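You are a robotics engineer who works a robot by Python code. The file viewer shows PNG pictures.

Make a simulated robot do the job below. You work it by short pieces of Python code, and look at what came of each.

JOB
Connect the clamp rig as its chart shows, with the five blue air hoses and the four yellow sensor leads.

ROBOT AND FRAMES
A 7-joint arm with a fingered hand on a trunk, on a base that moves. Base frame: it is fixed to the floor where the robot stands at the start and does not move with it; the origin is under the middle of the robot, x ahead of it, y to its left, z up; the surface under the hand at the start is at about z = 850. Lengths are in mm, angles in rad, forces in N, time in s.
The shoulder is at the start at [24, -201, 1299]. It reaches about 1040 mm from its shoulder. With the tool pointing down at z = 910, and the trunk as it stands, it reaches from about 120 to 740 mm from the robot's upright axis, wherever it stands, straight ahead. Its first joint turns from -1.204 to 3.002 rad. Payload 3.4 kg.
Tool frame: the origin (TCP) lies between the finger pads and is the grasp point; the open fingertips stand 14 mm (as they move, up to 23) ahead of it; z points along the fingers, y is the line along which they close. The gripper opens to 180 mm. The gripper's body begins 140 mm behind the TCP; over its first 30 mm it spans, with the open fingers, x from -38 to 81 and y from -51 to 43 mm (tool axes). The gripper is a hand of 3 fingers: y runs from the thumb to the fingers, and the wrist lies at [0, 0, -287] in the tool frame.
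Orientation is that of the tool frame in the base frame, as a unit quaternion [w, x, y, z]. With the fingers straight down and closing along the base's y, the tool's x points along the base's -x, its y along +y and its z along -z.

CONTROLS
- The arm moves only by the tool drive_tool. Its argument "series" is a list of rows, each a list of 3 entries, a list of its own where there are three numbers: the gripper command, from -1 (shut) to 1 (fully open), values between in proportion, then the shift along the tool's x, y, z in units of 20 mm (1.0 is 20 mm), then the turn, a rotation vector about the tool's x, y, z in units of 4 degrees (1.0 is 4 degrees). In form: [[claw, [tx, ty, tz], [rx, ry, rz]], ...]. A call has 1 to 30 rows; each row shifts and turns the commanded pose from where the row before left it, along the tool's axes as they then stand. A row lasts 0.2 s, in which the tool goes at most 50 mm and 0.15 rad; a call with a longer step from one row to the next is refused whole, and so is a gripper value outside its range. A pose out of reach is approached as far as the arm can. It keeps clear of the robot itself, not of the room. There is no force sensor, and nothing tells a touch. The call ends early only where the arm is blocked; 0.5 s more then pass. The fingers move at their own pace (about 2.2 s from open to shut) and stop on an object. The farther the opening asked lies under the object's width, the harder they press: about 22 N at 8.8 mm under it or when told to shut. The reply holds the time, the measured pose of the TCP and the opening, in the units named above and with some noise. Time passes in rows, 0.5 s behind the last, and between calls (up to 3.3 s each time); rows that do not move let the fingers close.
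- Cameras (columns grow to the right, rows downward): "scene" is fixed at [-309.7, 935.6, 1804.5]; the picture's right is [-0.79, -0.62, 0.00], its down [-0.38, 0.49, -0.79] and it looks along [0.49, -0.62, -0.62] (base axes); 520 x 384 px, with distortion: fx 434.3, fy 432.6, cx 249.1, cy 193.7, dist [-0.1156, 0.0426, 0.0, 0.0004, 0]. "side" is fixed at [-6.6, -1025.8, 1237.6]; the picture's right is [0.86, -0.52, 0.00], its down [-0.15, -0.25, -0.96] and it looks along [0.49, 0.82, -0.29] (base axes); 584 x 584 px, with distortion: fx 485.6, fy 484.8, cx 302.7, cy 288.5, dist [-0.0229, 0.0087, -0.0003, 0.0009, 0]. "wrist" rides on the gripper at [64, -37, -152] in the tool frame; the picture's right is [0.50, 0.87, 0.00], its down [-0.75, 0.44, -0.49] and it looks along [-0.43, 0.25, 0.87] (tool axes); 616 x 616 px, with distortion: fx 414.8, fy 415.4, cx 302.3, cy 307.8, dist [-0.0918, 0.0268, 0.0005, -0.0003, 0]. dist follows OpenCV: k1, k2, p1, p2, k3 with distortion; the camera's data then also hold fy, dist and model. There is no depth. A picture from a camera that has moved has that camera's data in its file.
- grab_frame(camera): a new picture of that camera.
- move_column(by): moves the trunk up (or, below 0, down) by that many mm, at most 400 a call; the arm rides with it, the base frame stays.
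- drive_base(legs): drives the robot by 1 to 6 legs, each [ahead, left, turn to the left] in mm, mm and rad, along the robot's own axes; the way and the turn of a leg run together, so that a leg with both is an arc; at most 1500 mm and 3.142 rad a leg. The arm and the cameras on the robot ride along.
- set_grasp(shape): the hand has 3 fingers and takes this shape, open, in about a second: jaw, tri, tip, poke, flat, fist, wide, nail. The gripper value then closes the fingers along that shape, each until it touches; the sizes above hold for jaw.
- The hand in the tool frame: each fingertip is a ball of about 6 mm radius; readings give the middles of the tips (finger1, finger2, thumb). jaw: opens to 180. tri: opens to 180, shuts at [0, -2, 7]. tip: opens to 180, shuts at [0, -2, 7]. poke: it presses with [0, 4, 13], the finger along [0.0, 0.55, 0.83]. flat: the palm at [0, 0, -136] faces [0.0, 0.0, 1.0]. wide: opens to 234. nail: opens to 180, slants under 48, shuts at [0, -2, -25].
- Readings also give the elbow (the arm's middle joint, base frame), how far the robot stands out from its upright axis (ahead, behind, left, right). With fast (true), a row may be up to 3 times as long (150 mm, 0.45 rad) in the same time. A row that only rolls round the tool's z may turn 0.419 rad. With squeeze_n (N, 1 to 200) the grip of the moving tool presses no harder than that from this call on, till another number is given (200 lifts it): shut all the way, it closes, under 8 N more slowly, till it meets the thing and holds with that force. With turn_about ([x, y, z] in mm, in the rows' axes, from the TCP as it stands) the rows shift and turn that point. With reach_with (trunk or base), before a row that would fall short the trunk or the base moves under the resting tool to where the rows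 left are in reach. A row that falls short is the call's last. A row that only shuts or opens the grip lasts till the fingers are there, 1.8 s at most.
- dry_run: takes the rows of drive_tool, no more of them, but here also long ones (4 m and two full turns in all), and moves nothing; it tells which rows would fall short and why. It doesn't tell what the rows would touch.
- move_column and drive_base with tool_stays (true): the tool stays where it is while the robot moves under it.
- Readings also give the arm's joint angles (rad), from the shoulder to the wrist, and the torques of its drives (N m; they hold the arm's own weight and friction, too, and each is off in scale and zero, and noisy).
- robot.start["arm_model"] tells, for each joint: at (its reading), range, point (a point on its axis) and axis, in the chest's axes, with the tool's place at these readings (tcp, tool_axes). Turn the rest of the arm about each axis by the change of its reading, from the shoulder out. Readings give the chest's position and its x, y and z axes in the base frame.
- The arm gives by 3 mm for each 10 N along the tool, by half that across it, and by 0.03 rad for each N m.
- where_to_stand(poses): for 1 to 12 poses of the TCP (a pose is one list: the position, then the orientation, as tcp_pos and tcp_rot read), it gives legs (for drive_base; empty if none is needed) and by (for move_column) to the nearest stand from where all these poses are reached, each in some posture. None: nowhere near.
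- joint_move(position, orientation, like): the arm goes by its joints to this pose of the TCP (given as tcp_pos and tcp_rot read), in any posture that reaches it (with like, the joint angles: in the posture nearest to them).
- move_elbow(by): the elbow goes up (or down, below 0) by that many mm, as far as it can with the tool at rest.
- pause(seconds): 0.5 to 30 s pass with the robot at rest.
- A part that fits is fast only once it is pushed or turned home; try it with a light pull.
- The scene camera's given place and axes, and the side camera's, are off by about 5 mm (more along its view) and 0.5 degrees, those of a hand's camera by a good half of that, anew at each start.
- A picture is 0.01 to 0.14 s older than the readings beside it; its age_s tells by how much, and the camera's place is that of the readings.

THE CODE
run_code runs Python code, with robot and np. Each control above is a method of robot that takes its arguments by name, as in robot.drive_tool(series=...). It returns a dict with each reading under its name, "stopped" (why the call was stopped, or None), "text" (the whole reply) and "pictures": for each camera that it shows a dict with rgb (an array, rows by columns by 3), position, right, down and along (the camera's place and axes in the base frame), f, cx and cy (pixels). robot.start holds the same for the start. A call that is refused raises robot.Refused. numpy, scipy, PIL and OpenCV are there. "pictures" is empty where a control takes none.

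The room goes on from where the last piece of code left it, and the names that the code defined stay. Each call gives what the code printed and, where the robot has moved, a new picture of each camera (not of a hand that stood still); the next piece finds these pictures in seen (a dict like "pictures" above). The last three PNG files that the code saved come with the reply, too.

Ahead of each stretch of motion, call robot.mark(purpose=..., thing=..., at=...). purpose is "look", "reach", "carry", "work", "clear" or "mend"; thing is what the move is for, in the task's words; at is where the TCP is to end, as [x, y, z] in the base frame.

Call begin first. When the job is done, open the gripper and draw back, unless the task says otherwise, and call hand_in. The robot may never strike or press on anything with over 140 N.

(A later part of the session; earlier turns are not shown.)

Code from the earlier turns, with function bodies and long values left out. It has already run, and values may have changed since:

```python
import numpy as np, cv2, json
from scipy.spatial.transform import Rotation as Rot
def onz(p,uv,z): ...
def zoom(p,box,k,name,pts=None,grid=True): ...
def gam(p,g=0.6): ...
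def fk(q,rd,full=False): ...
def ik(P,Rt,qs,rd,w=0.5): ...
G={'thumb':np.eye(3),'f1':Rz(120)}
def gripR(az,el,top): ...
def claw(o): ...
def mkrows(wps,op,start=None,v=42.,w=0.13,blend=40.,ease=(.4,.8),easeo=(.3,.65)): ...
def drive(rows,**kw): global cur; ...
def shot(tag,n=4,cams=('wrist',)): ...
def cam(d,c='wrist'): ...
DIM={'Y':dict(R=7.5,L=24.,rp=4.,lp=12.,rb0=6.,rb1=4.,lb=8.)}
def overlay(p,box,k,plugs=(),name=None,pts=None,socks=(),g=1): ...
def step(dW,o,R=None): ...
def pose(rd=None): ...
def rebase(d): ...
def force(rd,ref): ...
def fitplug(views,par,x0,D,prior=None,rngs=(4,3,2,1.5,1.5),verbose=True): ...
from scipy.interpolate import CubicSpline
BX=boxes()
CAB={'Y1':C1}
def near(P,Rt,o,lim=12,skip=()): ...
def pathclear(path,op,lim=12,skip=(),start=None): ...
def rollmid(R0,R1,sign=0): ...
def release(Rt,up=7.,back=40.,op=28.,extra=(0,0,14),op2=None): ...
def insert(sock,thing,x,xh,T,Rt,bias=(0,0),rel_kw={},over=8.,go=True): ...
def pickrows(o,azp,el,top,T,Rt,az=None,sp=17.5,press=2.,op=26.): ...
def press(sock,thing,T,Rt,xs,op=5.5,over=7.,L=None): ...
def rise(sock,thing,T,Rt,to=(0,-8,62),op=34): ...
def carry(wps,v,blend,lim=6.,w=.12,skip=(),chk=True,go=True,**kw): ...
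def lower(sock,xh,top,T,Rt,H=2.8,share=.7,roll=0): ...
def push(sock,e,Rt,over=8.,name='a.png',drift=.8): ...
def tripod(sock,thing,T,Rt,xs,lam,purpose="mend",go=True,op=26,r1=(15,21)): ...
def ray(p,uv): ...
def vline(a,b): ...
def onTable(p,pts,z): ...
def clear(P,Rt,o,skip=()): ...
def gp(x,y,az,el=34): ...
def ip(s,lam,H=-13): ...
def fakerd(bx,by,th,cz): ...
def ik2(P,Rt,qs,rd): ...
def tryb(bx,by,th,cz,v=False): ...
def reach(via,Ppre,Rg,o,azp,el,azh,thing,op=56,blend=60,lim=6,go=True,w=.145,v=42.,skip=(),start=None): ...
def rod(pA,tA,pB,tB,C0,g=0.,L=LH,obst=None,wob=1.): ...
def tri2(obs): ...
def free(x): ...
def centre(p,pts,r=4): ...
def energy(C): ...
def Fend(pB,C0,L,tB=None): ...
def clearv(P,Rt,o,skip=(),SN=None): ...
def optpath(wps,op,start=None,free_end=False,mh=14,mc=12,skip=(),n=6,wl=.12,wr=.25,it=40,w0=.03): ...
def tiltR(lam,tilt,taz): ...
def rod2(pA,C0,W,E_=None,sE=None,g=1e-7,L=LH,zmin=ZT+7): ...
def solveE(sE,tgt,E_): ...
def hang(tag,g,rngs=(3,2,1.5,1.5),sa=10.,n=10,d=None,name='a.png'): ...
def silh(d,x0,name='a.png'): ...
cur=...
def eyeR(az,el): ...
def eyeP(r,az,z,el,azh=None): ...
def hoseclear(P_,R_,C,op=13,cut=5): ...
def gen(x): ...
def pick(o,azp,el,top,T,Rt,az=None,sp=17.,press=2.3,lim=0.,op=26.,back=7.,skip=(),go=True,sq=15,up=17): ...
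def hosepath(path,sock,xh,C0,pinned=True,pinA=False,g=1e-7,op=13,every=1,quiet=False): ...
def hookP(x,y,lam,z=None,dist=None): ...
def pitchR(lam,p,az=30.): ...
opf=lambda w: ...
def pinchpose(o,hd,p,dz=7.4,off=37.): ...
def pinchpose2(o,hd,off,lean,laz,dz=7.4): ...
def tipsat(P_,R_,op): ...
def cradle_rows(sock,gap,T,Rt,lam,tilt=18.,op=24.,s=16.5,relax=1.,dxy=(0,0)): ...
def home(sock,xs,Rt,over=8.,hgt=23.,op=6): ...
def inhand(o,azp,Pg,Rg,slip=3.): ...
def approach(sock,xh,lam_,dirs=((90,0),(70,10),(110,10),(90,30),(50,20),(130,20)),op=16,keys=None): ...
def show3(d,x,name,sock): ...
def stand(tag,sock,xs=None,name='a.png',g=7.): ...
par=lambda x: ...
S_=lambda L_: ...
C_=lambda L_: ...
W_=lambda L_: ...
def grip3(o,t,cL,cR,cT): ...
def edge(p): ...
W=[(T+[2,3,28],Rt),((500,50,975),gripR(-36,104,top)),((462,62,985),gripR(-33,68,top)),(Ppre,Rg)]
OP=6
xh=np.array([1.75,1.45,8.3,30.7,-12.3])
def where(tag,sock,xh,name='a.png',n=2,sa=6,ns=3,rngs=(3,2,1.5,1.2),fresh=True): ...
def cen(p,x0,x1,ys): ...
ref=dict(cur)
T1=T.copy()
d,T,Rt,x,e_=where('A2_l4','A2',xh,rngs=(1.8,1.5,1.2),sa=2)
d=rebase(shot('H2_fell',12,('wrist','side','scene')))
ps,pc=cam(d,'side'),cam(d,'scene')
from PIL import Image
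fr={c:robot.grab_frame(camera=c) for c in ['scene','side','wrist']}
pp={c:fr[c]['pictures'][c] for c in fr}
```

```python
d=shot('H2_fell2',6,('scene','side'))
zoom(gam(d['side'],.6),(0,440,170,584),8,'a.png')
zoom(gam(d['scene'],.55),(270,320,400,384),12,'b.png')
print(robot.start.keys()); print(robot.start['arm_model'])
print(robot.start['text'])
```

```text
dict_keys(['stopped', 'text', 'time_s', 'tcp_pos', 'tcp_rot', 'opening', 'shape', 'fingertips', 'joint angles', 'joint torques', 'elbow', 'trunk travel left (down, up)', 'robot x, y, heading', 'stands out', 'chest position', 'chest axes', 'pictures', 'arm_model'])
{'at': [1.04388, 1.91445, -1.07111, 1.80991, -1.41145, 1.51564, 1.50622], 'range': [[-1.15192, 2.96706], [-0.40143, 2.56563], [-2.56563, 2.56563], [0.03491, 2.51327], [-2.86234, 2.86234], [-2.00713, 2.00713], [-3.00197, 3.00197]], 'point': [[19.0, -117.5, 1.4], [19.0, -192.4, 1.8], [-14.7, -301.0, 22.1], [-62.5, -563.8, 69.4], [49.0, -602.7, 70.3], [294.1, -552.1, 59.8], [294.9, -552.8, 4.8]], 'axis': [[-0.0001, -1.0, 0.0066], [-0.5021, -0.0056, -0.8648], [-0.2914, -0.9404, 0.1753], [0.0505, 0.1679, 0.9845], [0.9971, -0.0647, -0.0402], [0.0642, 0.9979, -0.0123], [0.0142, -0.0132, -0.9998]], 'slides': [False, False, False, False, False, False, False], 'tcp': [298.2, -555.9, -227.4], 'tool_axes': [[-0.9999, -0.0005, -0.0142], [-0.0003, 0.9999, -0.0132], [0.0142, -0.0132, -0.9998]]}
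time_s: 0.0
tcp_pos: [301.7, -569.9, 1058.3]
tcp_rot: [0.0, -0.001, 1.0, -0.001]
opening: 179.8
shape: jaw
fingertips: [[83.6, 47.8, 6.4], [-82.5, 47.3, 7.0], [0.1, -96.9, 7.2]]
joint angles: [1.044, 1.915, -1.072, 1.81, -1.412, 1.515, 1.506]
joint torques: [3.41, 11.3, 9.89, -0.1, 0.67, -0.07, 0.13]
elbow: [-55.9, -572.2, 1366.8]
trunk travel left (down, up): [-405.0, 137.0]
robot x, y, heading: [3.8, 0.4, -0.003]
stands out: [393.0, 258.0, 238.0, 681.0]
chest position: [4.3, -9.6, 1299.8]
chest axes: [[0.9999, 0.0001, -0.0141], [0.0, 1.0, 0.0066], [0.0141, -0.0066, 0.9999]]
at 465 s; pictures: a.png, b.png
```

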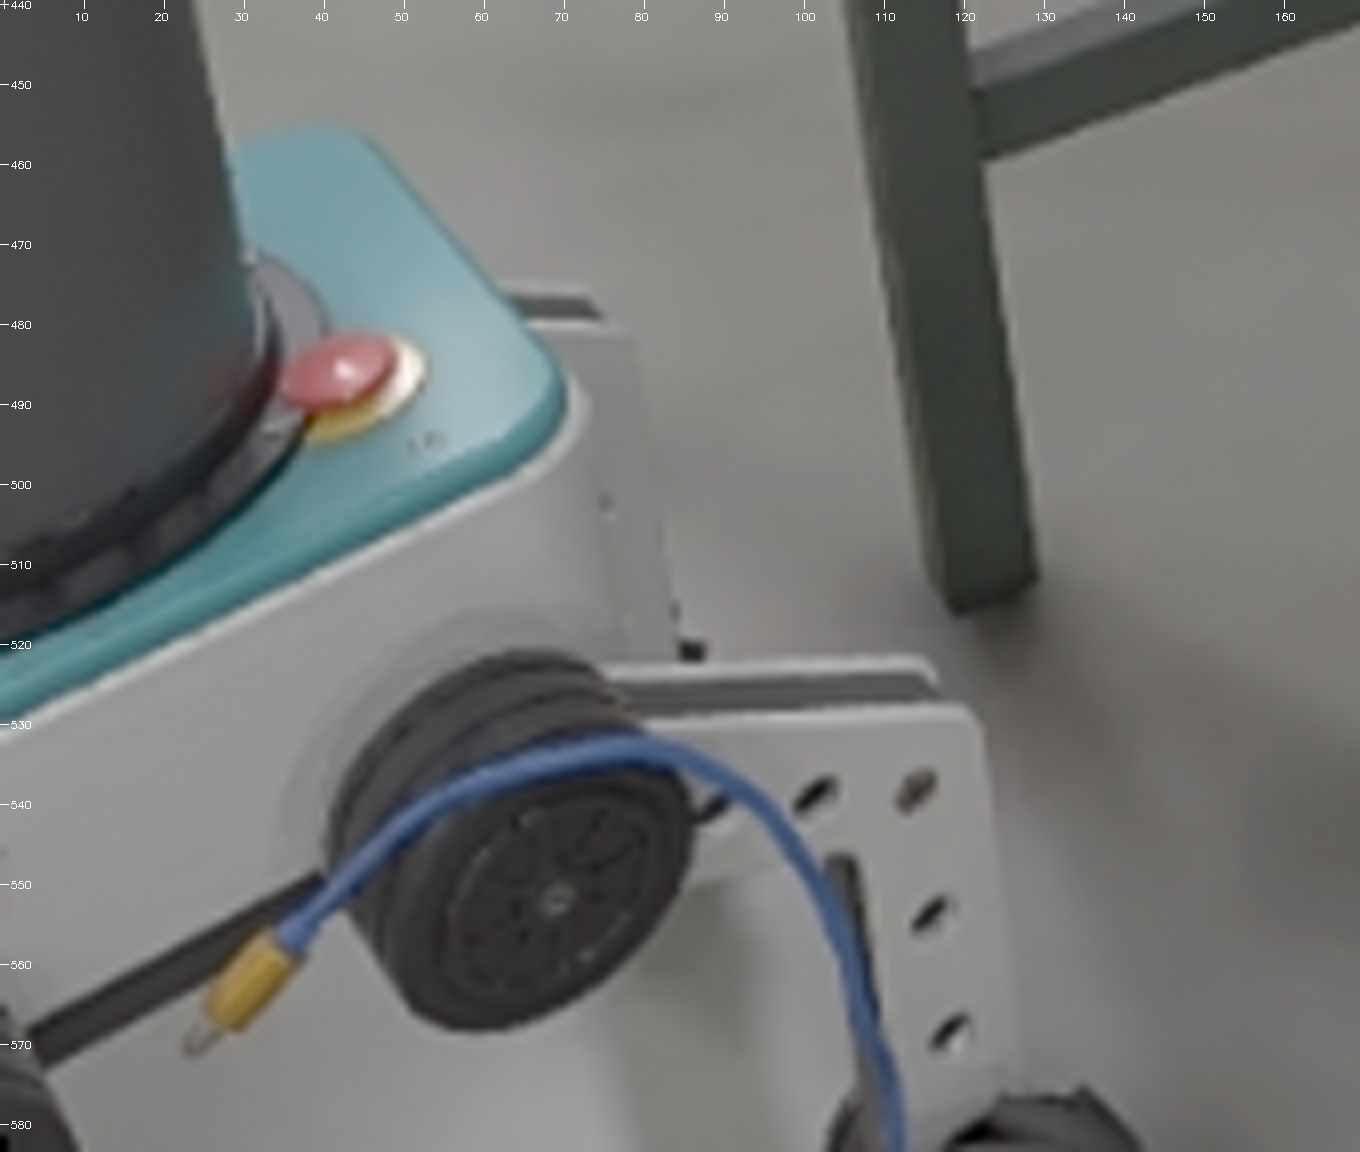

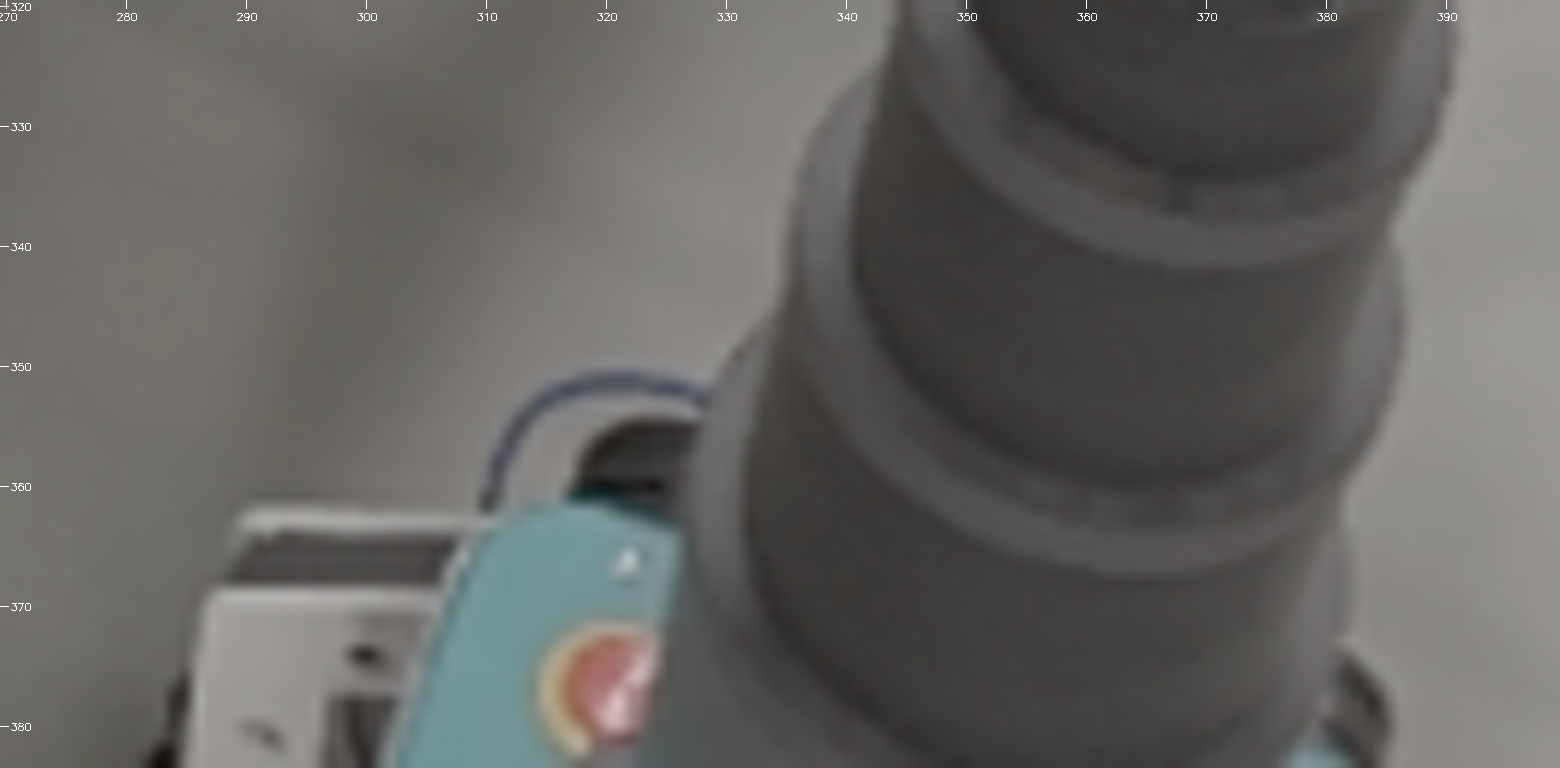

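```python
ps,pc=cam(d,'side'),cam(d,'scene')
side_pts=np.array([(36,556.5),(41,551),(47,545),(54,539.5),(62,535.5),(70,533),(78,532.3),(86,534.5),(93,539),(99,545.5),(103.5,553),(106.5,562),(109.3,571),(111.5,579),(112,583)])
sc_pts=np.array([(310.1,361),(310.9,358),(312.3,355),(315,352.8),(318,351.5),(321,351.2),(325,351.7),(328,352.7)])
S_=CubicSpline(np.linspace(0,1,len(side_pts)),side_pts)(np.linspace(0,1,400))
rs=ray(ps,S_)
def closest(p1,r1,p2,r2):
    A=np.stack([r1,-r2],1); t=np.linalg.lstsq(A,p2-p1,rcond=None)[0]; a,b=p1+t[0]*r1,p2+t[1]*r2; return (a+b)/2,np.dot(a-b,np.cross(r1,r2))/np.linalg.norm(np.cross(r1,r2))
bx,by,bh=cur['robot x, y, heading']
def toB(X):
    X=np.atleast_2d(X); c,s=np.cos(bh),np.sin(bh); v=X-[bx,by,0]; return np.stack([c*v[:,0]+s*v[:,1],-s*v[:,0]+c*v[:,1],v[:,2]],1).squeeze()
for q in sc_pts:
    r=ray(pc,q)[0]; res=[closest(pc['position'],r,ps['position'],x) for x in rs]; e=np.array([a[1] for a in res])
    idx=list(np.where(e[:-1]*e[1:]<0)[0]) or [np.argmin(abs(e))]
    print(q,[(S_[i].round(0),res[i][0].round(0),toB(res[i][0]).round(0),round(e[i],1)) for i in idx])
for nm,a,b in [('button',(42,486),(321,377)),('plate corner',(121,528),(289.5,362)),('teal corner',(67,490),(312,363)),('screw',(53,494),(321.8,366))]:
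    X,e=closest(ps['position'],ray(ps,a)[0],pc['position'],ray(pc,b)[0]); print(nm,X.round(),toB(X).round(),round(e,1))
```

```text
[310.1 361. ] [(array([ 96., 542.]), array([ 44.,  75., 270.]), array([ 158., -177.,  270.]), np.float64(0.1)), (array([110., 572.]), array([ 60.,  36., 200.]), array([ 164., -219.,  200.]), np.float64(-0.1))]
[310.9 358. ] [(array([100., 547.]), array([ 49.,  60., 266.]), array([ 159., -193.,  266.]), np.float64(0.0)), (array([106., 561.]), array([ 57.,  42., 234.]), array([ 162., -213.,  234.]), np.float64(-0.1))]
[312.3 355. ] [(array([102., 549.]), array([ 51.,  47., 269.]), array([ 158., -206.,  269.]), np.float64(0.1)), (array([105., 556.]), array([ 55.,  37., 252.]), array([ 159., -217.,  252.]), np.float64(-0.0))]
[315.  352.8] [(array([ 96., 542.]), array([ 41.,  48., 297.]), array([ 149., -202.,  297.]), np.float64(0.2)), (array([110., 574.]), array([ 59.,   6., 224.]), array([ 154., -248.,  224.]), np.float64(-0.1))]
[318.  351.5] [(array([ 90., 537.]), array([ 30.,  49., 317.]), array([ 138., -199.,  317.]), np.float64(0.1))]
[321.  351.2] [(array([ 84., 534.]), array([ 19.,  49., 332.]), array([ 127., -196.,  332.]), np.float64(0.0))]
[325.  351.7] [(array([ 76., 532.]), array([  2.,  49., 344.]), array([ 111., -192.,  344.]), np.float64(0.3))]
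[328.  352.7] [(array([ 70., 533.]), array([ -9.,  48., 348.]), array([ 100., -189.,  348.]), np.float64(0.1))]
button [-51. 181. 406.] [ 93. -50. 406.] 0.4
plate corner [110. 117. 249.] [ 233. -154.  249.] 0.6
teal corner [  3. 148. 396.] [137. -96. 396.] 3.4
screw [-31. 141. 402.] [103. -95. 402.] -0.1
at 465 s; pictures: none, as the robot has not moved
```

```python
RB=Rot.from_rotvec([0,0,bh]).as_matrix(); OB=np.array([bx,by,0.])
fromB=lambda v:OB+np.asarray(v,float)@RB.T
def onyB(p,uv,y):
    r=ray(p,uv)@RB; o=toB(p['position']); t=(y-o[1])/r[:,1]; return (o+r*t[:,None]).squeeze()
for y in(-160,-180,-200):
    print(y,'tip',onyB(ps,(23.6,570.8),y).round(),'shoulder',onyB(ps,(27,566.5),y).round(),'rear',onyB(ps,(34.5,557.5),y).round(),'hub c',onyB(ps,(69,551.7),y).round(),'hub rim',onyB(ps,[(76,534.5),(58,568.5),(86,543),(47,558)],y).round())
print(onyB(ps,side_pts,-190).round())
print('side wall',onyB(ps,[(0,529),(60,501),(5,572),(39,551)],-112).round())
print(G)
```

```text
-160 tip [  -3. -160.  290.] shoulder [   5. -160.  296.] rear [  23. -160.  309.] hub c [  97. -160.  272.] hub rim [[ 120. -160.  309.]
 [  66. -160.  243.]
 [ 139. -160.  269.]
 [  48. -160.  289.]]
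-180 tip [  -7. -180.  308.] shoulder [   2. -180.  314.] rear [  20. -180.  326.] hub c [  92. -180.  290.] hub rim [[ 114. -180.  327.]
 [  62. -180.  261.]
 [ 133. -180.  288.]
 [  44. -180.  307.]]
-200 tip [ -10. -200.  325.] shoulder [  -2. -200.  331.] rear [  16. -200.  344.] hub c [  87. -200.  308.] hub rim [[ 108. -200.  344.]
 [  57. -200.  280.]
 [ 127. -200.  306.]
 [  40. -200.  325.]]
[[  21. -190.  335.]
 [  33. -190.  343.]
 [  47. -190.  350.]
 [  63. -190.  354.]
 [  81. -190.  353.]
 [  99. -190.  349.]
 [ 116. -190.  339.]
 [ 133. -190.  320.]
 [ 147. -190.  297.]
 [ 159. -190.  268.]
 [ 166. -190.  239.]
 [ 170. -190.  207.]
 [ 173. -190.  175.]
 [ 175. -190.  146.]
 [ 175. -190.  133.]]
side wall [[ -22. -112.  390.]
 [ 111. -112.  387.]
 [ -32. -112.  272.]
 [  45. -112.  278.]]
{'thumb': array([[1., 0., 0.],
       [0., 1., 0.],
       [0., 0., 1.]]), 'f1': array([[-0.5 , -0.87,  0.  ],
       [ 0.87, -0.5 ,  0.  ],
       [ 0.  ,  0.  ,  1.  ]])}
at 465 s; pictures: none, as the robot has not moved
```

```python
def longrows(wps,op=40,start=None):
    p,r=start or pose(cur); rows=[]
    for P,R_ in wps:
        P=np.array(P,float); rows.append([claw(op),(r.T@(P-p)/20).tolist(),(np.degrees(Rot.from_matrix(r.T@R_).as_rotvec())/4).tolist()]); p,r=P,R_
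    return rows
hd=np.degrees(bh)
for az,el in[(180,55),(165,55),(150,60),(180,80),(120,60),(90,45)]:
    Rg=gripR(hd+az,el,'f1'); Pg=fromB([12,-190,325])
    wps=[((500,50,1000),gripR(-36,104,'f1')),((300,150,1050),gripR(-70,90,'f1')),(fromB([150,-400,950]),gripR(-110,90,'f1')),(fromB([80,-380,600]),gripR(hd+az,80,'f1')),(Pg-Rg[:,2]*80+RB@[0,-40,0],Rg),(Pg,Rg)]
    print(az,el,robot.dry_run(series=longrows(wps))['text']); 
    print('   stand:',robot.where_to_stand(poses=[Pg.tolist()+np.roll(Rot.from_matrix(Rg).as_quat(),1).tolist()])['text'])
```

```text
180 55 every row is in reach
fingertips at the last pose, as now bent (base frame): [[-103.0, 20.0, 320.0], [-94.0, 32.0, 312.0], [-91.0, 16.0, 313.0]]
   stand: legs: []
by: -100.0
165 55 would fall short: row 6 (row 6: the arm would meet the robot's body; short by 22.0 mm and 0.0 rad; no clear posture reaches the last pose from here; it does with the base 71.0 mm ahead and 71.0 to the left and the trunk moved by -150.0; it does with the tool turned by [0.105, -0.227, -0.07] rad about the base axes; with reach_with the robot looks for a place from which the rows are in reach)
fingertips at the last pose, as now bent (base frame): [[-104.0, 23.0, 320.0], [-92.0, 32.0, 312.0], [-93.0, 16.0, 313.0]]
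   stand: legs: [[75.0, 75.0, 0.0]]
by: -100.0
150 60 would fall short: row 6 (row 6: the arm would meet the robot's body; short by 18.0 mm and 0.0 rad; no clear posture reaches the last pose from here; it does with the base 71.0 mm ahead and 71.0 to the left; it does with the tool turned by [0.192, -0.122, -0.122] rad about the base axes; with reach_with the robot looks for a place from which the rows are in reach)
fingertips at the last pose, as now bent (base frame): [[-103.0, 26.0, 319.0], [-89.0, 32.0, 312.0], [-94.0, 16.0, 313.0]]
   stand: legs: [[0.0, 75.0, 0.0]]
by: -100.0
180 80 every row is in reach
fingertips at the last pose, as now bent (base frame): [[-101.0, 20.0, 315.0], [-90.0, 33.0, 313.0], [-87.0, 17.0, 313.0]]
   stand: legs: []
by: -100.0
120 60 would fall short: row 6 (row 6: the arm would meet the robot's body; short by 14.0 mm and 0.0 rad; no clear posture reaches the last pose from here; it does with the base 71.0 mm ahead and 71.0 to the left and the trunk moved by -150.0; it does with the tool turned by [0.105, -0.209, -0.122] rad about the base axes; with reach_with the robot looks for a place from which the rows are in reach)
fingertips at the last pose, as now bent (base frame): [[-100.0, 32.0, 319.0], [-85.0, 29.0, 312.0], [-97.0, 18.0, 313.0]]
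   stand: legs: [[0.0, 75.0, 0.0]]
by: -200.0
90 45 would fall short: row 4, 5 (row 4: joint 3, 7 at its end (1 is at the shoulder); short by 34.0 mm and 0.244 rad; another posture of the arm reaches the last pose; with reach_with the robot looks for a place from which the rows are in reach)
fingertips at the last pose, as now bent (base frame): [[-95.0, 35.0, 322.0], [-84.0, 28.0, 312.0], [-100.0, 24.0, 313.0]]
   stand: legs: []
by: -200.0
at 465 s; pictures: scene, wrist, side
```

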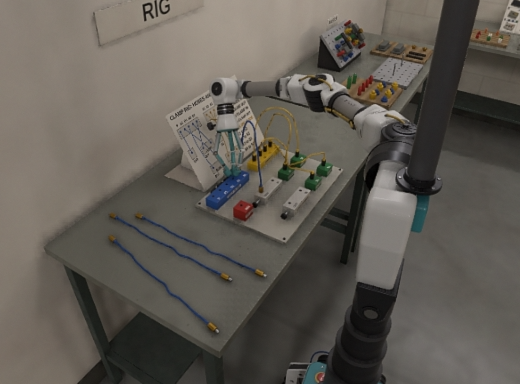

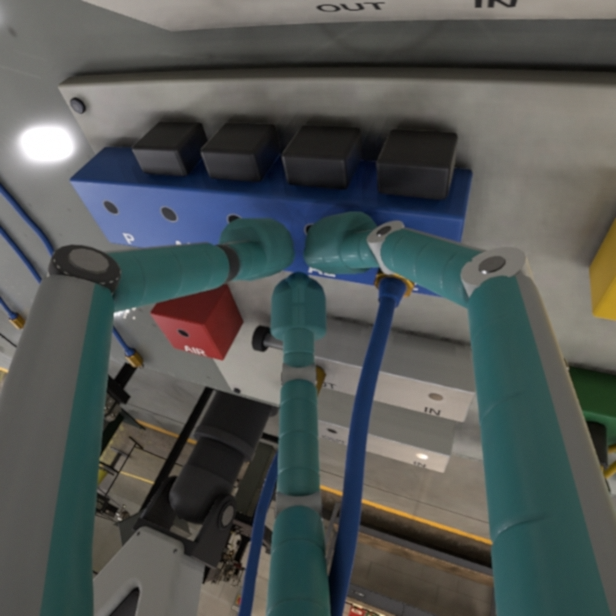

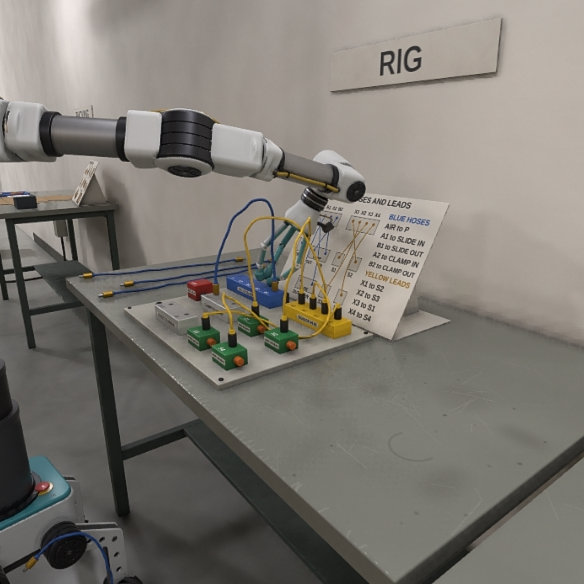

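```python
print(CAB.keys(), BX.keys() if isinstance(BX,dict) else len(BX))
T,R=pose(); print(T, near(T,R,8,15))
```

```text
dict_keys(['Y1', 'Y2', 'Y4', 'H3', 'H4', 'H5', 'Y3', 'H1']) dict_keys(['S1', 'S1nub', 'S2', 'S2nub', 'S3', 'S3nub', 'S4', 'S4nub', 'hub', 'man', 'cl', 'sl', 'air', 'clrod', 'slrod', 'plate'])
[497.65 -16.46 924.53] {'~H1': (-2.7, 'f2p'), 'plugB2': (6.1, 'f1d'), 'chart': (7.7, 'cam'), 'man': (10.3, 'f1d')}
at 465 s; pictures: none, as the robot has not moved
```

```python
def simq(path,q=None,rd=None):
    rd=rd or cur; q=np.array(q if q is not None else rd['joint angles']); out=[]
    for P_,R_ in path:
        q,e=ik(P_,R_,q,rd); pts=fk(q,rd,True)[2]; out.append((q,e,pts[3],pts[5]))
    return out
Rg=gripR(hd+180,56,'f1'); Pg=fromB([10,-188,324])
Ppre=Pg-Rg[:,2]*95+RB@[0,-15,0]+[0,0,15]
wps=[(T+[0,3,28],R),((492,55,985),gripR(-45,104,'f1')),((400,95,1085),gripR(-75,95,'f1')),((190,-130,1090),gripR(-120,90,'f1')),(fromB([120,-370,800]),gripR(hd+190,85,'f1')),(fromB([90,-260,520]),gripR(hd+180,66,'f1')),(Ppre,Rg)]
rows=mkrows(wps,lambda w:np.interp(w,[0,.02,.6,.8],[20,32,32,44]),start=(T,R),v=[20,35,48,48,48,48,35],w=.145,blend=[15,50,90,120,120,80]); print(len(rows)); print(pathclear(mkrows.path,32,30,skip=('table',)))
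for (P_,R_),(q,e,el_,wr) in list(zip(mkrows.path,simq(mkrows.path)))[::2]: print(P_.round(),q.round(2),round(e,1),el_.round(),wr.round())
print(robot.dry_run(series=longrows(wps))['text'])
```

```text
31
{'man': (8.3, 'f1d', 0), 'chart': (9.2, 'cam', 0), 'plugB2': (5.5, 'f1d', 0), '~H1': (-8.6, 'f2p', 2)}
[498. -16. 932.] [ 1.56  0.86 -1.91  0.69 -0.92  1.72 -1.03] 0.0 [ 264. -167. 1236.] [ 613. -111. 1177.]
[496.  11. 964.] [ 1.67  0.91 -1.9   0.92 -1.01  1.64 -0.94] 0.0 [ 255. -184. 1264.] [ 590.  -68. 1224.]
[ 473.   61. 1005.] [ 1.82  0.98 -1.89  1.32 -1.2   1.51 -0.63] 0.0 [ 235. -208. 1301.] [ 514.   14. 1285.]
[ 422.   80. 1057.] [ 1.97  1.05 -1.88  1.6  -1.27  1.53 -0.14] 0.0 [ 213. -229. 1327.] [ 439.   46. 1341.]
[ 360.   50. 1084.] [ 2.08  1.19 -1.88  1.84 -1.31  1.61  0.27] 0.0 [ 172. -269. 1329.] [ 364.   29. 1371.]
[ 294.  -19. 1088.] [ 2.16  1.43 -1.86  2.04 -1.35  1.74  0.5 ] 0.0 [ 101. -321. 1295.] [ 294.  -32. 1375.]
[ 227.  -86. 1080.] [ 2.2   1.7  -1.8   2.19 -1.4   1.9   0.67] 0.0 [  19. -352. 1242.] [ 227.  -90. 1367.]
[ 163. -124. 1023.] [ 2.16  1.97 -1.8   2.35 -1.52  1.93  0.81] 0.0 [ -70. -357. 1189.] [ 168. -121. 1310.]
[ 120. -125.  938.] [ 2.07  2.15 -1.97  2.45 -1.73  1.8   0.93] 0.0 [-136. -346. 1164.] [ 131. -118. 1225.]
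[  82. -120.  851.] [ 2.02  2.25 -2.24  2.47 -1.98  1.65  1.06] 0.0 [-176. -333. 1150.] [ 102. -110. 1137.]
[  52. -104.  762.] [ 1.89  1.97 -2.56  2.37 -2.14  1.31  1.45] 0.0 [ -92. -358. 1195.] [  90.  -88. 1046.]
[ 31. -76. 673.] [ 1.41  1.3  -2.5   2.17 -2.17  0.88  2.05] 0.0 [ 135. -300. 1210.] [ 95. -55. 952.]
[ 13. -45. 585.] [ 1.14  0.98 -2.4   1.88 -2.06  0.74  2.16] 0.0 [ 200. -223. 1133.] [105. -18. 855.]
[ -8. -15. 506.] [ 0.94  0.77 -2.34  1.56 -1.81  0.67  2.03] 0.0 [ 204. -161. 1060.] [112.  18. 765.]
[-30.  12. 446.] [ 0.76  0.61 -2.25  1.27 -1.58  0.69  1.79] 0.0 [ 179. -117.  999.] [114.  51. 691.]
[-41.  26. 418.] [ 0.68  0.53 -2.2   1.1  -1.47  0.73  1.67] 0.0 [159. -94. 971.] [114.  67. 656.]
every row is in reach
fingertips at the last pose, as now bent (base frame): [[-51.0, 21.0, 413.0], [-42.0, 33.0, 405.0], [-38.0, 17.0, 406.0]]
at 465 s; pictures: scene, wrist, side
```

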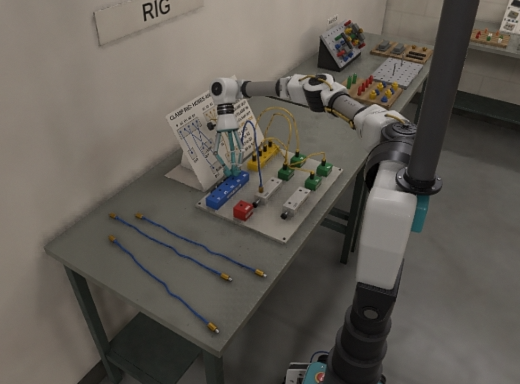

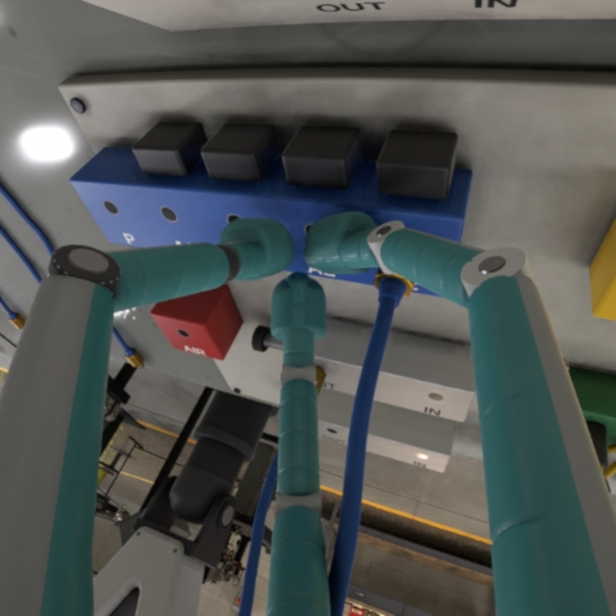

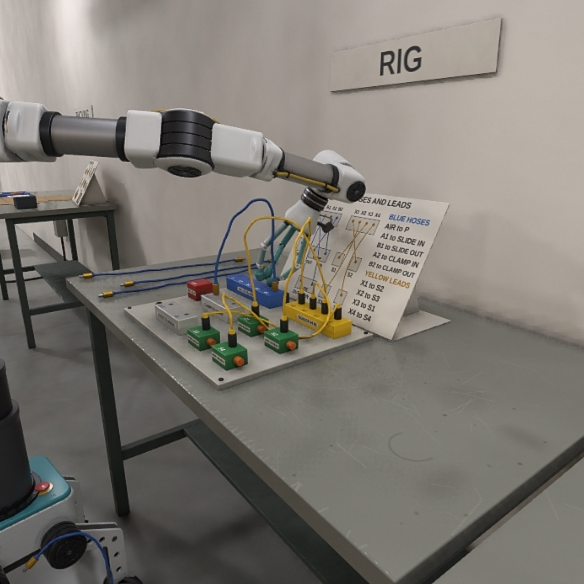

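```python
Rg=gripR(hd+180,60,'f1')
Plook=fromB([45,-300,520]); Rlook=gripR(hd+176,76,'f1')
wps=[((500,0,950),R),((498,62,985),gripR(-36,108,'f1')),((420,125,1070),gripR(-60,100,'f1')),((290,-60,1120),gripR(-100,90,'f1')),((90,-320,930),gripR(-140,90,'f1')),((-10,-250,690),gripR(hd+180,86,'f1')),(Plook,Rlook)]
W=optpath([wps[0],wps[1],wps[2],wps[3]],8,start=(T,R),mh=10,mc=10,skip=('table',))
wps=W+wps[4:]
opf=lambda w:np.interp(w,[0,.35,.6],[6,6,44])
rows=mkrows(wps,opf,start=(T,R),v=[25,38,48,48,48,48,48],w=.145,blend=[15,50,90,120,150,120]); print(len(rows)); print(pathclear(mkrows.path,opf,30,skip=('table',)))
for (P_,R_),(q,e,el_,wr) in list(zip(mkrows.path,simq(mkrows.path)))[::2]: print(P_.round(),q.round(2),round(e,1),el_.round(),wr.round())
print(robot.dry_run(series=longrows(wps+[(Pg+[0,-30,80],Rg),(Pg,Rg)]))['text'])
```

```text
[461.5  59.3 973.9] z [-0.42 -0.35 -0.83] lam -63
[ 403.1   46.1 1029.2] z [-0.25 -0.23 -0.94] lam -68
[ 347.2    1.  1076.4] z [-0.13 -0.09 -0.99] lam -82
Traceback (most recent call last):
  File "code328", line 4, in <module>
    W=optpath([wps[0],wps[1],wps[2],wps[3]],8,start=(T,R),mh=10,mc=10,skip=('table',))
  File "code167", line 25, in optpath
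    for P_,R_ in W: print(P_.round(1),'z',R_[:,2].round(2),'lam %.0f'%np.degrees(np.arctan2(*(-(R_@G[top])[[1,0],1]))))
                          ^^^^^^^^
AttributeError: 'tuple' object has no attribute 'round'. Did you mean: 'count'?
at 465 s; pictures: none, as the robot has not moved
```

```python
wps=[((499,8,945),R),((490,70,985),gripR(-42,112,'f1')),((400,120,1060),gripR(-65,102,'f1')),((270,-60,1100),gripR(-100,90,'f1')),((90,-320,930),gripR(-140,90,'f1')),((-10,-250,690),gripR(hd+180,86,'f1')),(Plook,Rlook)]
opf=lambda w:np.interp(w,[0,.35,.6],[6,6,44])
rows=mkrows(wps,opf,start=(T,R),v=[25,38,48,48,48,48,48],w=.145,blend=[15,50,90,120,150,120]); print(len(rows)); print(pathclear(mkrows.path,opf,30,skip=('table',)))
for P_,R_ in mkrows.path[:10]: print(P_.round(),near(P_,R_,8,25,skip=('table',)))
for (P_,R_),(q,e,el_,wr) in list(zip(mkrows.path,simq(mkrows.path)))[::2]: print(P_.round(),q.round(2),round(e,1),el_.round(),wr.round())
print(robot.dry_run(series=longrows(wps+[(Pg+[0,-30,80],Rg),(Pg,Rg)]))['text'])
```

```text
30
{'man': (14.0, 'f1d', 0), 'chart': (8.3, 'cam', 0), 'plugB2': (9.2, 'f1d', 0), '~H1': (-9.1, 'f2p', 0)}
[498.  -9. 931.] {'~H1': (-9.0, 'f2p'), 'chart': (9.8, 'cam'), 'plugB2': (11.8, 'f1d'), 'man': (16.7, 'f1d')}
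[498.   7. 943.] {'~H1': (-2.9, 'f2p'), 'chart': (15.1, 'cam')}
[495.  34. 962.] {'~H1': (13.0, 'palm')}
[486.  62. 983.] {'~H1': (24.9, 'palm')}
[ 459.   87. 1011.] {}
[ 429.  101. 1035.] {}
[ 400.   96. 1054.] {}
[ 370.   75. 1068.] {}
[ 342.   39. 1078.] {}
[ 314.    1. 1084.] {}
[498.  -9. 931.] [ 1.56  0.85 -1.91  0.7  -0.92  1.71 -1.02] 0.0 [ 266. -164. 1235.] [ 614. -104. 1176.]
[495.  34. 962.] [ 1.64  0.87 -1.89  0.89 -0.98  1.65 -0.96] 0.0 [ 263. -171. 1259.] [ 597.  -50. 1217.]
[ 459.   87. 1011.] [ 1.79  0.97 -1.86  1.31 -1.11  1.52 -0.67] 0.0 [ 240. -203. 1294.] [ 520.   18. 1283.]
[ 400.   96. 1054.] [ 1.94  1.08 -1.86  1.65 -1.21  1.5  -0.15] 0.0 [ 207. -238. 1318.] [ 428.   42. 1335.]
[ 342.   39. 1078.] [ 2.06  1.26 -1.86  1.88 -1.3   1.61  0.2 ] 0.0 [ 153. -286. 1315.] [ 351.    7. 1363.]
[ 286.  -38. 1084.] [ 2.14  1.49 -1.82  2.05 -1.37  1.77  0.42] 0.0 [  85. -330. 1283.] [ 288.  -50. 1371.]
[ 233. -114. 1062.] [ 2.15  1.76 -1.78  2.16 -1.46  1.9   0.49] 0.0 [  -2. -356. 1230.] [ 233. -115. 1349.]
[ 184. -184. 1019.] [ 2.12  2.06 -1.74  2.2  -1.59  1.94  0.42] 0.0 [-103. -354. 1179.] [ 184. -184. 1306.]
[ 135. -250.  970.] [ 2.06  2.32 -1.73  2.18 -1.73  1.9   0.3 ] 0.0 [-195. -326. 1147.] [ 136. -250. 1257.]
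[  85. -290.  900.] [ 2.04  2.53 -1.82  2.14 -1.87  1.78  0.26] 0.0 [-264. -285. 1125.] [  88. -288. 1187.]
[  42. -286.  815.] [ 1.79  2.56 -2.03  2.12 -1.91  1.39  0.46] 0.0 [-296. -284. 1188.] [  51. -283. 1102.]
[   9. -256.  731.] [ 1.82  2.56 -2.29  2.1  -2.08  1.23  0.68] 0.0 [-295. -280. 1170.] [  27. -250. 1018.]
[ -13. -206.  653.] [ 1.97  2.56 -2.56  2.05 -2.28  1.21  0.89] 3.6 [-282. -271. 1122.] [  19. -201.  941.]
[ -25. -140.  584.] [ 2.01  2.56 -2.56  2.01 -2.19  1.27  0.87] 93.9 [-277. -269. 1111.] [  31. -210.  939.]
[-32. -83. 530.] [ 2.03  2.56 -2.56  1.99 -2.13  1.31  0.87] 169.6 [-274. -269. 1106.] [  38. -212.  940.]
every row is in reach
fingertips at the last pose, as now bent (base frame): [[-105.0, 21.0, 318.0], [-96.0, 34.0, 311.0], [-92.0, 17.0, 311.0]]
at 465 s; pictures: scene, wrist, side
```

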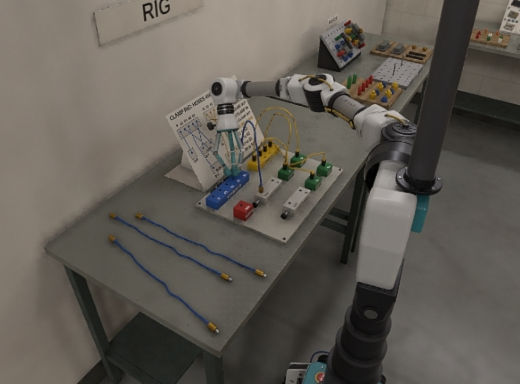

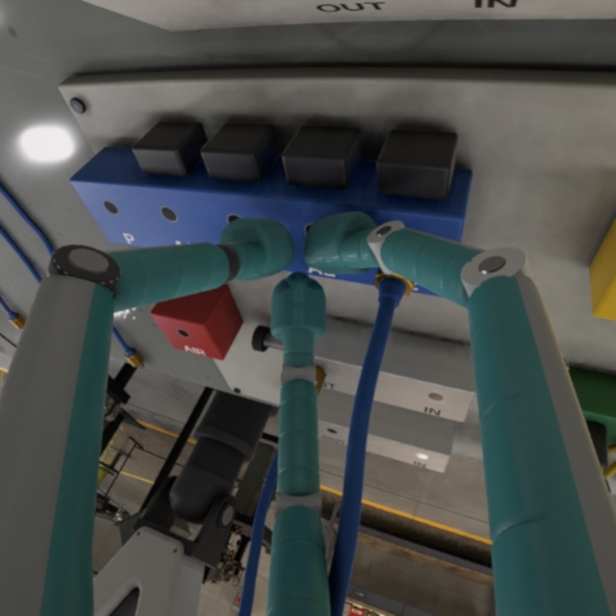

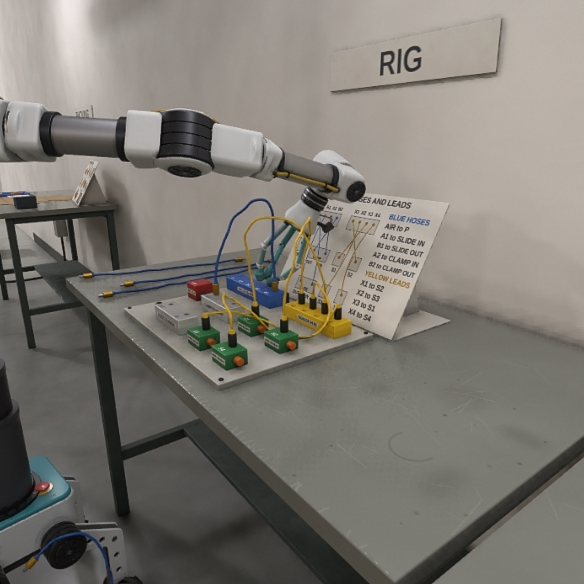

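```python
wps=[((502,8,948),gripR(-48,120,'f1')),((497,66,982),gripR(-38,108,'f1')),((400,120,1060),gripR(-65,102,'f1')),((270,-60,1100),gripR(-100,90,'f1')),((95,-260,920),gripR(-140,90,'f1')),((5,-180,690),gripR(hd+180,86,'f1')),(Plook,Rlook)]
rows=mkrows(wps,opf,start=(T,R),v=[25,38,48,48,48,48,48],w=.145,blend=[15,50,90,120,150,120]); print(len(rows)); cl=pathclear(mkrows.path,opf,30,skip=('table',)); print(cl)
dr=robot.dry_run(series=rows[:30])['text']; print(dr)
if len(rows)<=30 and 'every row is in reach' in dr and all(v[0]>4 for k,v in cl.items() if k[0]!='~'):
    robot.mark(purpose="mend",thing="fallen blue air hose",at=Pg.tolist())
    drive(rows); print(cur['elbow'],cur['chest position'],cur['joint angles'])
```

```text
29
{'man': (13.8, 'f1d', 0), 'chart': (9.8, 'cam', 0), 'plugB2': (9.7, 'f1d', 0), '~H1': (-9.4, 'f2p', 1)}
every row is in reach
fingertips at the last pose, as now bent (base frame): [[-42.0, -76.0, 512.0], [-30.0, -64.0, 508.0], [-27.0, -81.0, 508.0]]
t 472.8 stopped None tcp [-32.8, -74.5, 517.9] [-0.116, -0.348, 0.93, 0.018] open 41.4 tips [[25.5, 13.8, 8.3], [-24.2, 14.4, 7.8], [-0.3, -28.7, 8.1]]
   q [0.719, 1.058, -2.087, 1.822, -2.419, 0.714, 2.379] tq [6.62, 10.7, 1.13, 5.74, 0.59, -0.14, 0.04] elbow [133.8, -260.5, 1081.3] chest [-140.9, 202.6, 1254.4]
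[133.8, -260.5, 1081.3] [-140.9, 202.6, 1254.4] [0.719, 1.058, -2.087, 1.822, -2.419, 0.714, 2.379]
at 473 s; pictures: scene, wrist, side
```

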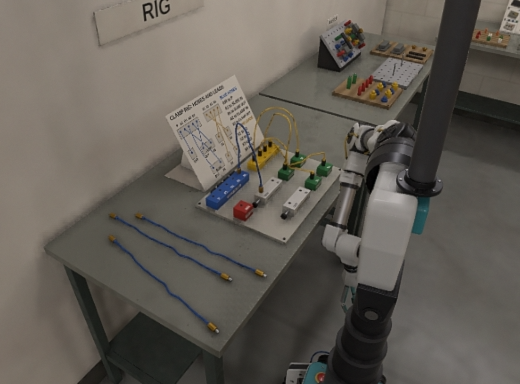

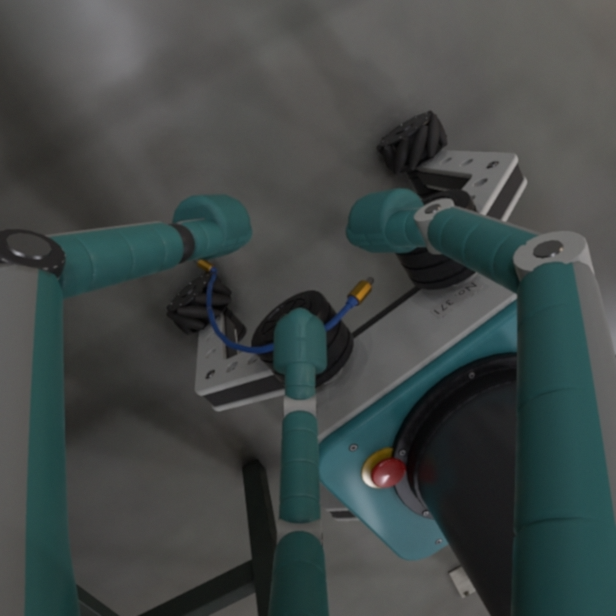

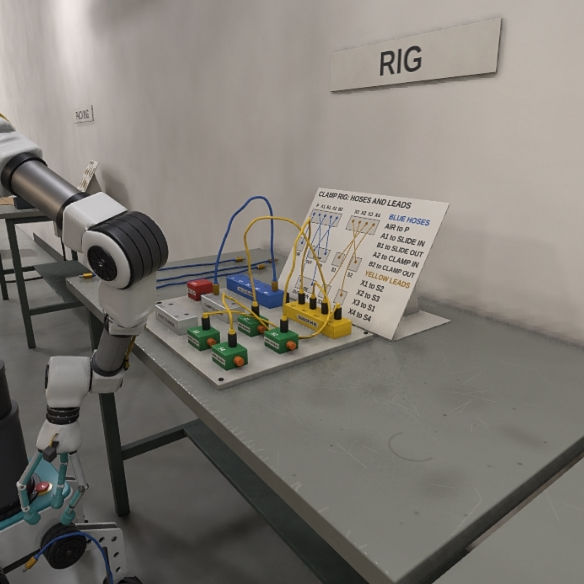

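```python
d1=rebase(shot('H2_base1',4,('wrist','side','scene')))
zoom(gam(d1['wrist'],.65),(150,230,400,420),6,'a.png')
zoom(gam(d1['wrist'],.7),(335,265,390,320),20,'b.png')
```

```text
at 473 s; pictures: a.png, b.png
```

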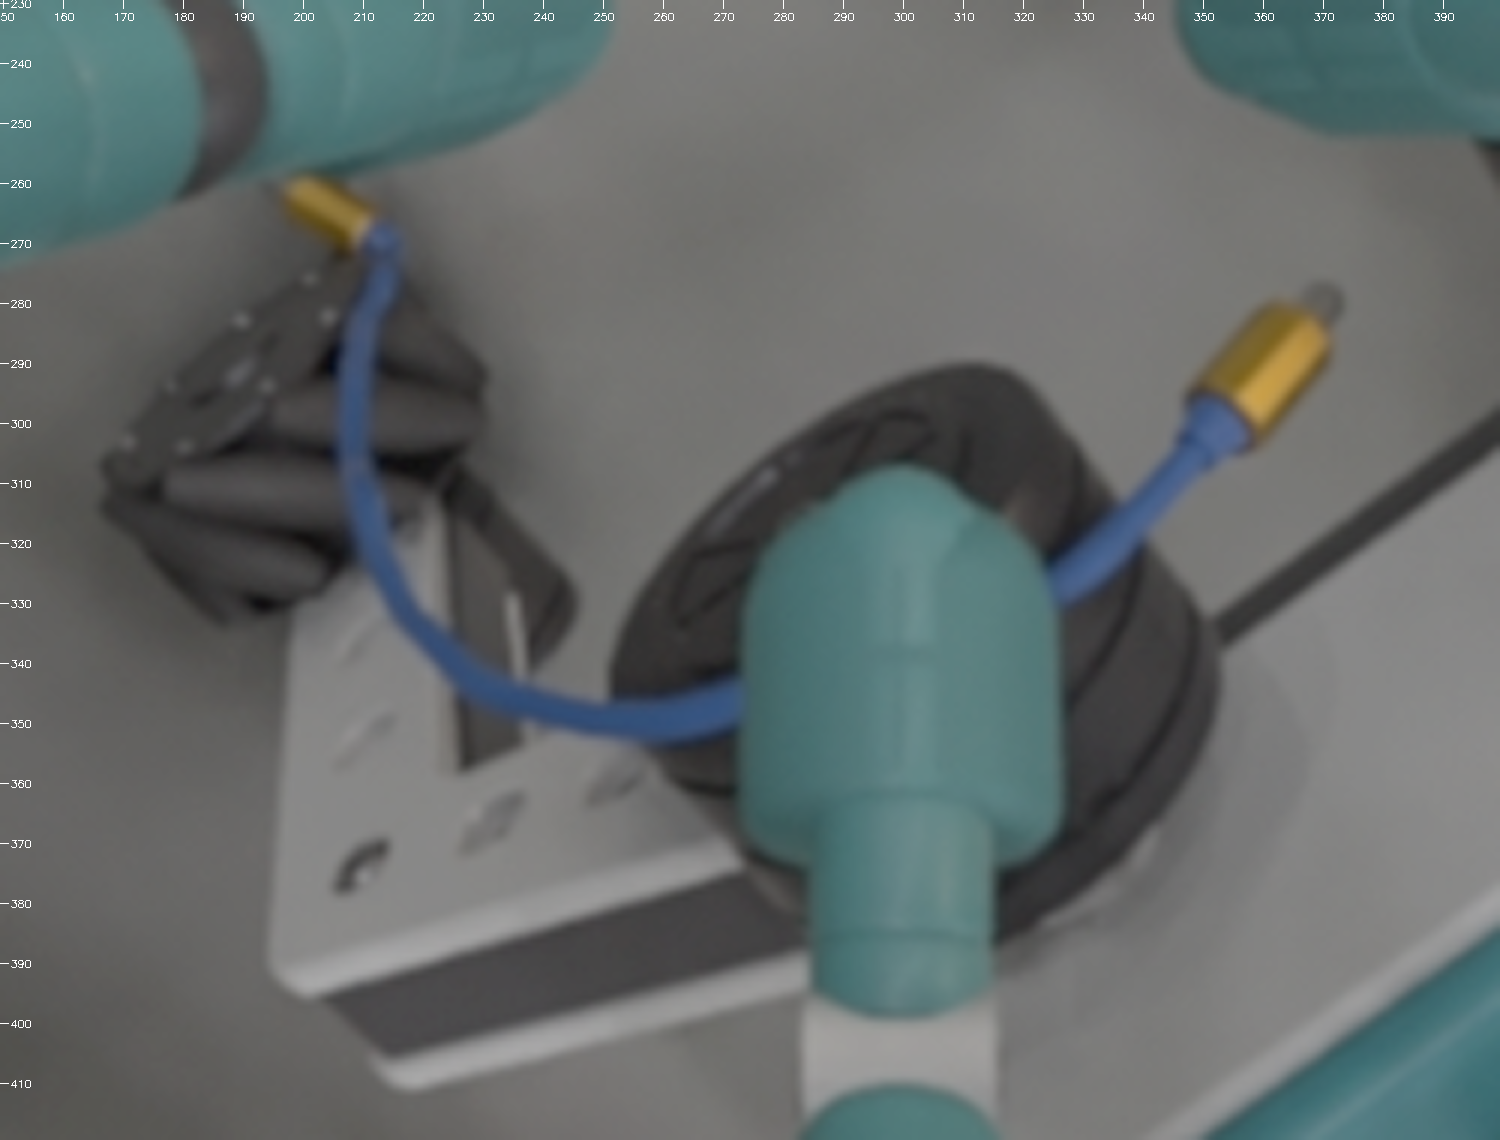

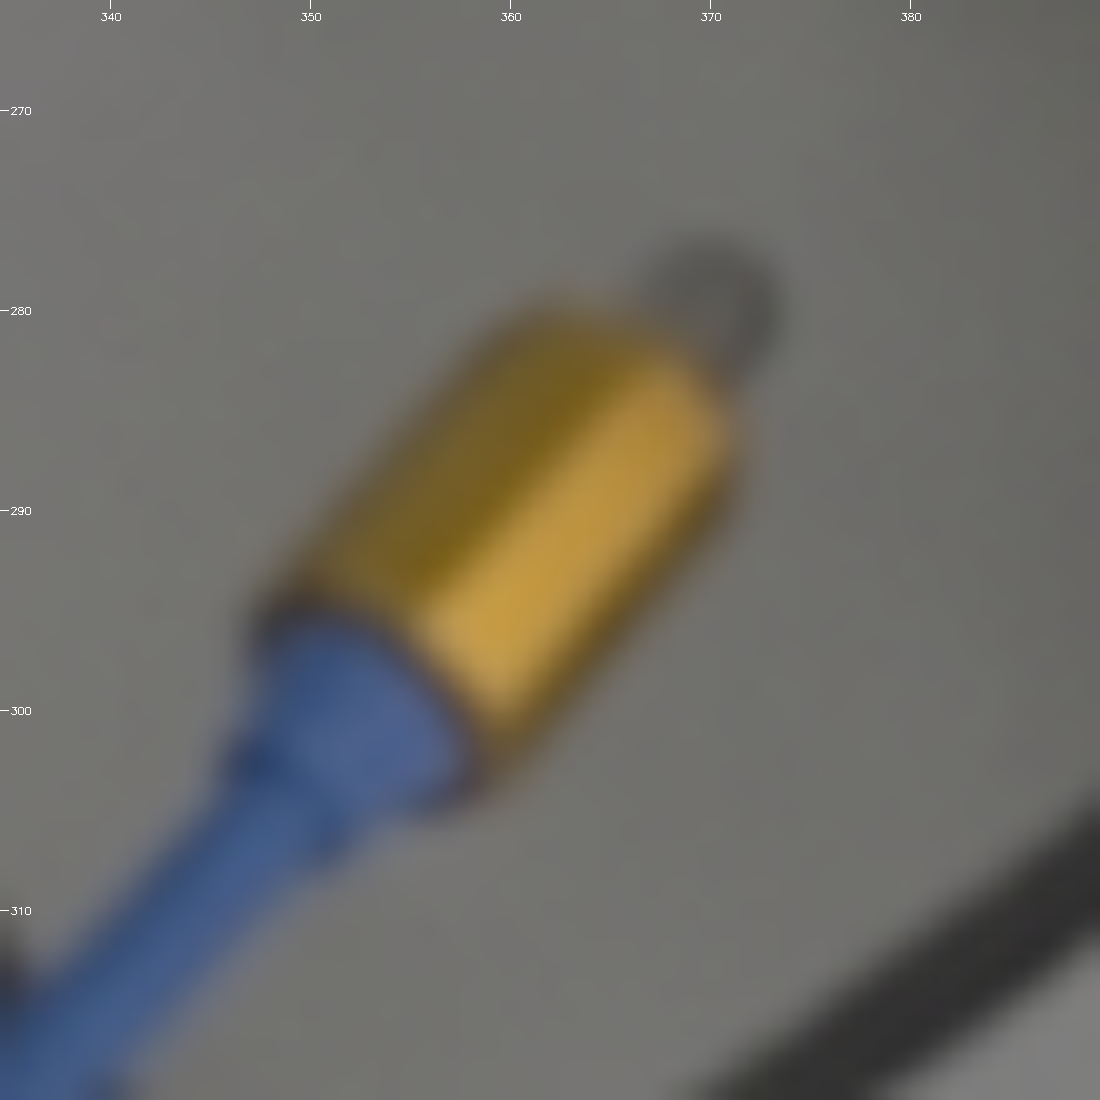

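```python
pw=cam(d1,'wrist'); ps=cam(d1,'side')
for nm,a,b in[('tip',(23.8,570.5),(369.8,280)),('shoulder',(27,566.3),(365.3,285.3)),('rear',(34.6,557.6),(353.5,298.6)),('hub c',(69,551.7),(287,316))]:
    X,e=closest(ps['position'],ray(ps,a)[0],pw['position'],ray(pw,b)[0]); print(nm,X.round(1),toB(X).round(1),round(e,1))
print('floor plug',toB(onz(pw,[(198,261),(211,268)],7.5)))
X0=closest(ps['position'],ray(ps,(27,566.3))[0],pw['position'],ray(pw,(365.3,285.3))[0])[0]; X1=closest(ps['position'],ray(ps,(34.6,557.6))[0],pw['position'],ray(pw,(353.5,298.6))[0])[0]
t=(X0-X1)/np.linalg.norm(X0-X1); x0=np.r_[X0,np.degrees(np.arctan2(t[1],t[0])),np.degrees(np.arcsin(t[2]))]; print(x0,np.linalg.norm(X0-X1))
xp=fitplug([pw,ps],par,x0,DIM['B'],prior=lambda y:(y-x0)/[5,5,5,8,8],rngs=(3,2,1.5,1.5))
a=overlay(pw,(335,265,390,320),14,[(*par(xp),DIM['B'])],g=.7); b=overlay(ps,(5,535,60,584),14,[(*par(xp),DIM['B'])],g=.7)
Image.fromarray(np.hstack([a[:b.shape[0]],b])).save('a.png'); print(toB(xp[:3]),xp[3]-hd)
```

```text
tip [-115.6   45.   294.9] [  -3.9 -165.1  294.9] -0.3
shoulder [-107.7   44.6  303.3] [   3.7 -167.6  303.3] -0.1
rear [-89.5  45.8 318.1] [  21.5 -171.1  318.1] 0.3
hub c [-21.6  43.8 300.3] [  86.7 -190.5  300.3] -5.0
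floor plug [[ 173.99 -228.52    7.5 ]
 [ 165.22 -206.55    7.5 ]]
[-107.7    44.56  303.31 -176.11  -39.04] 23.419503642925758
fit [-107.07   45.58  302.41 -174.93  -38.34] n [67, 34] med 0.14 sd [0.46 0.72 1.3  1.7  1.55]
[   4.56 -166.74  302.41] -189.88492297900007
at 473 s; pictures: a.png
```

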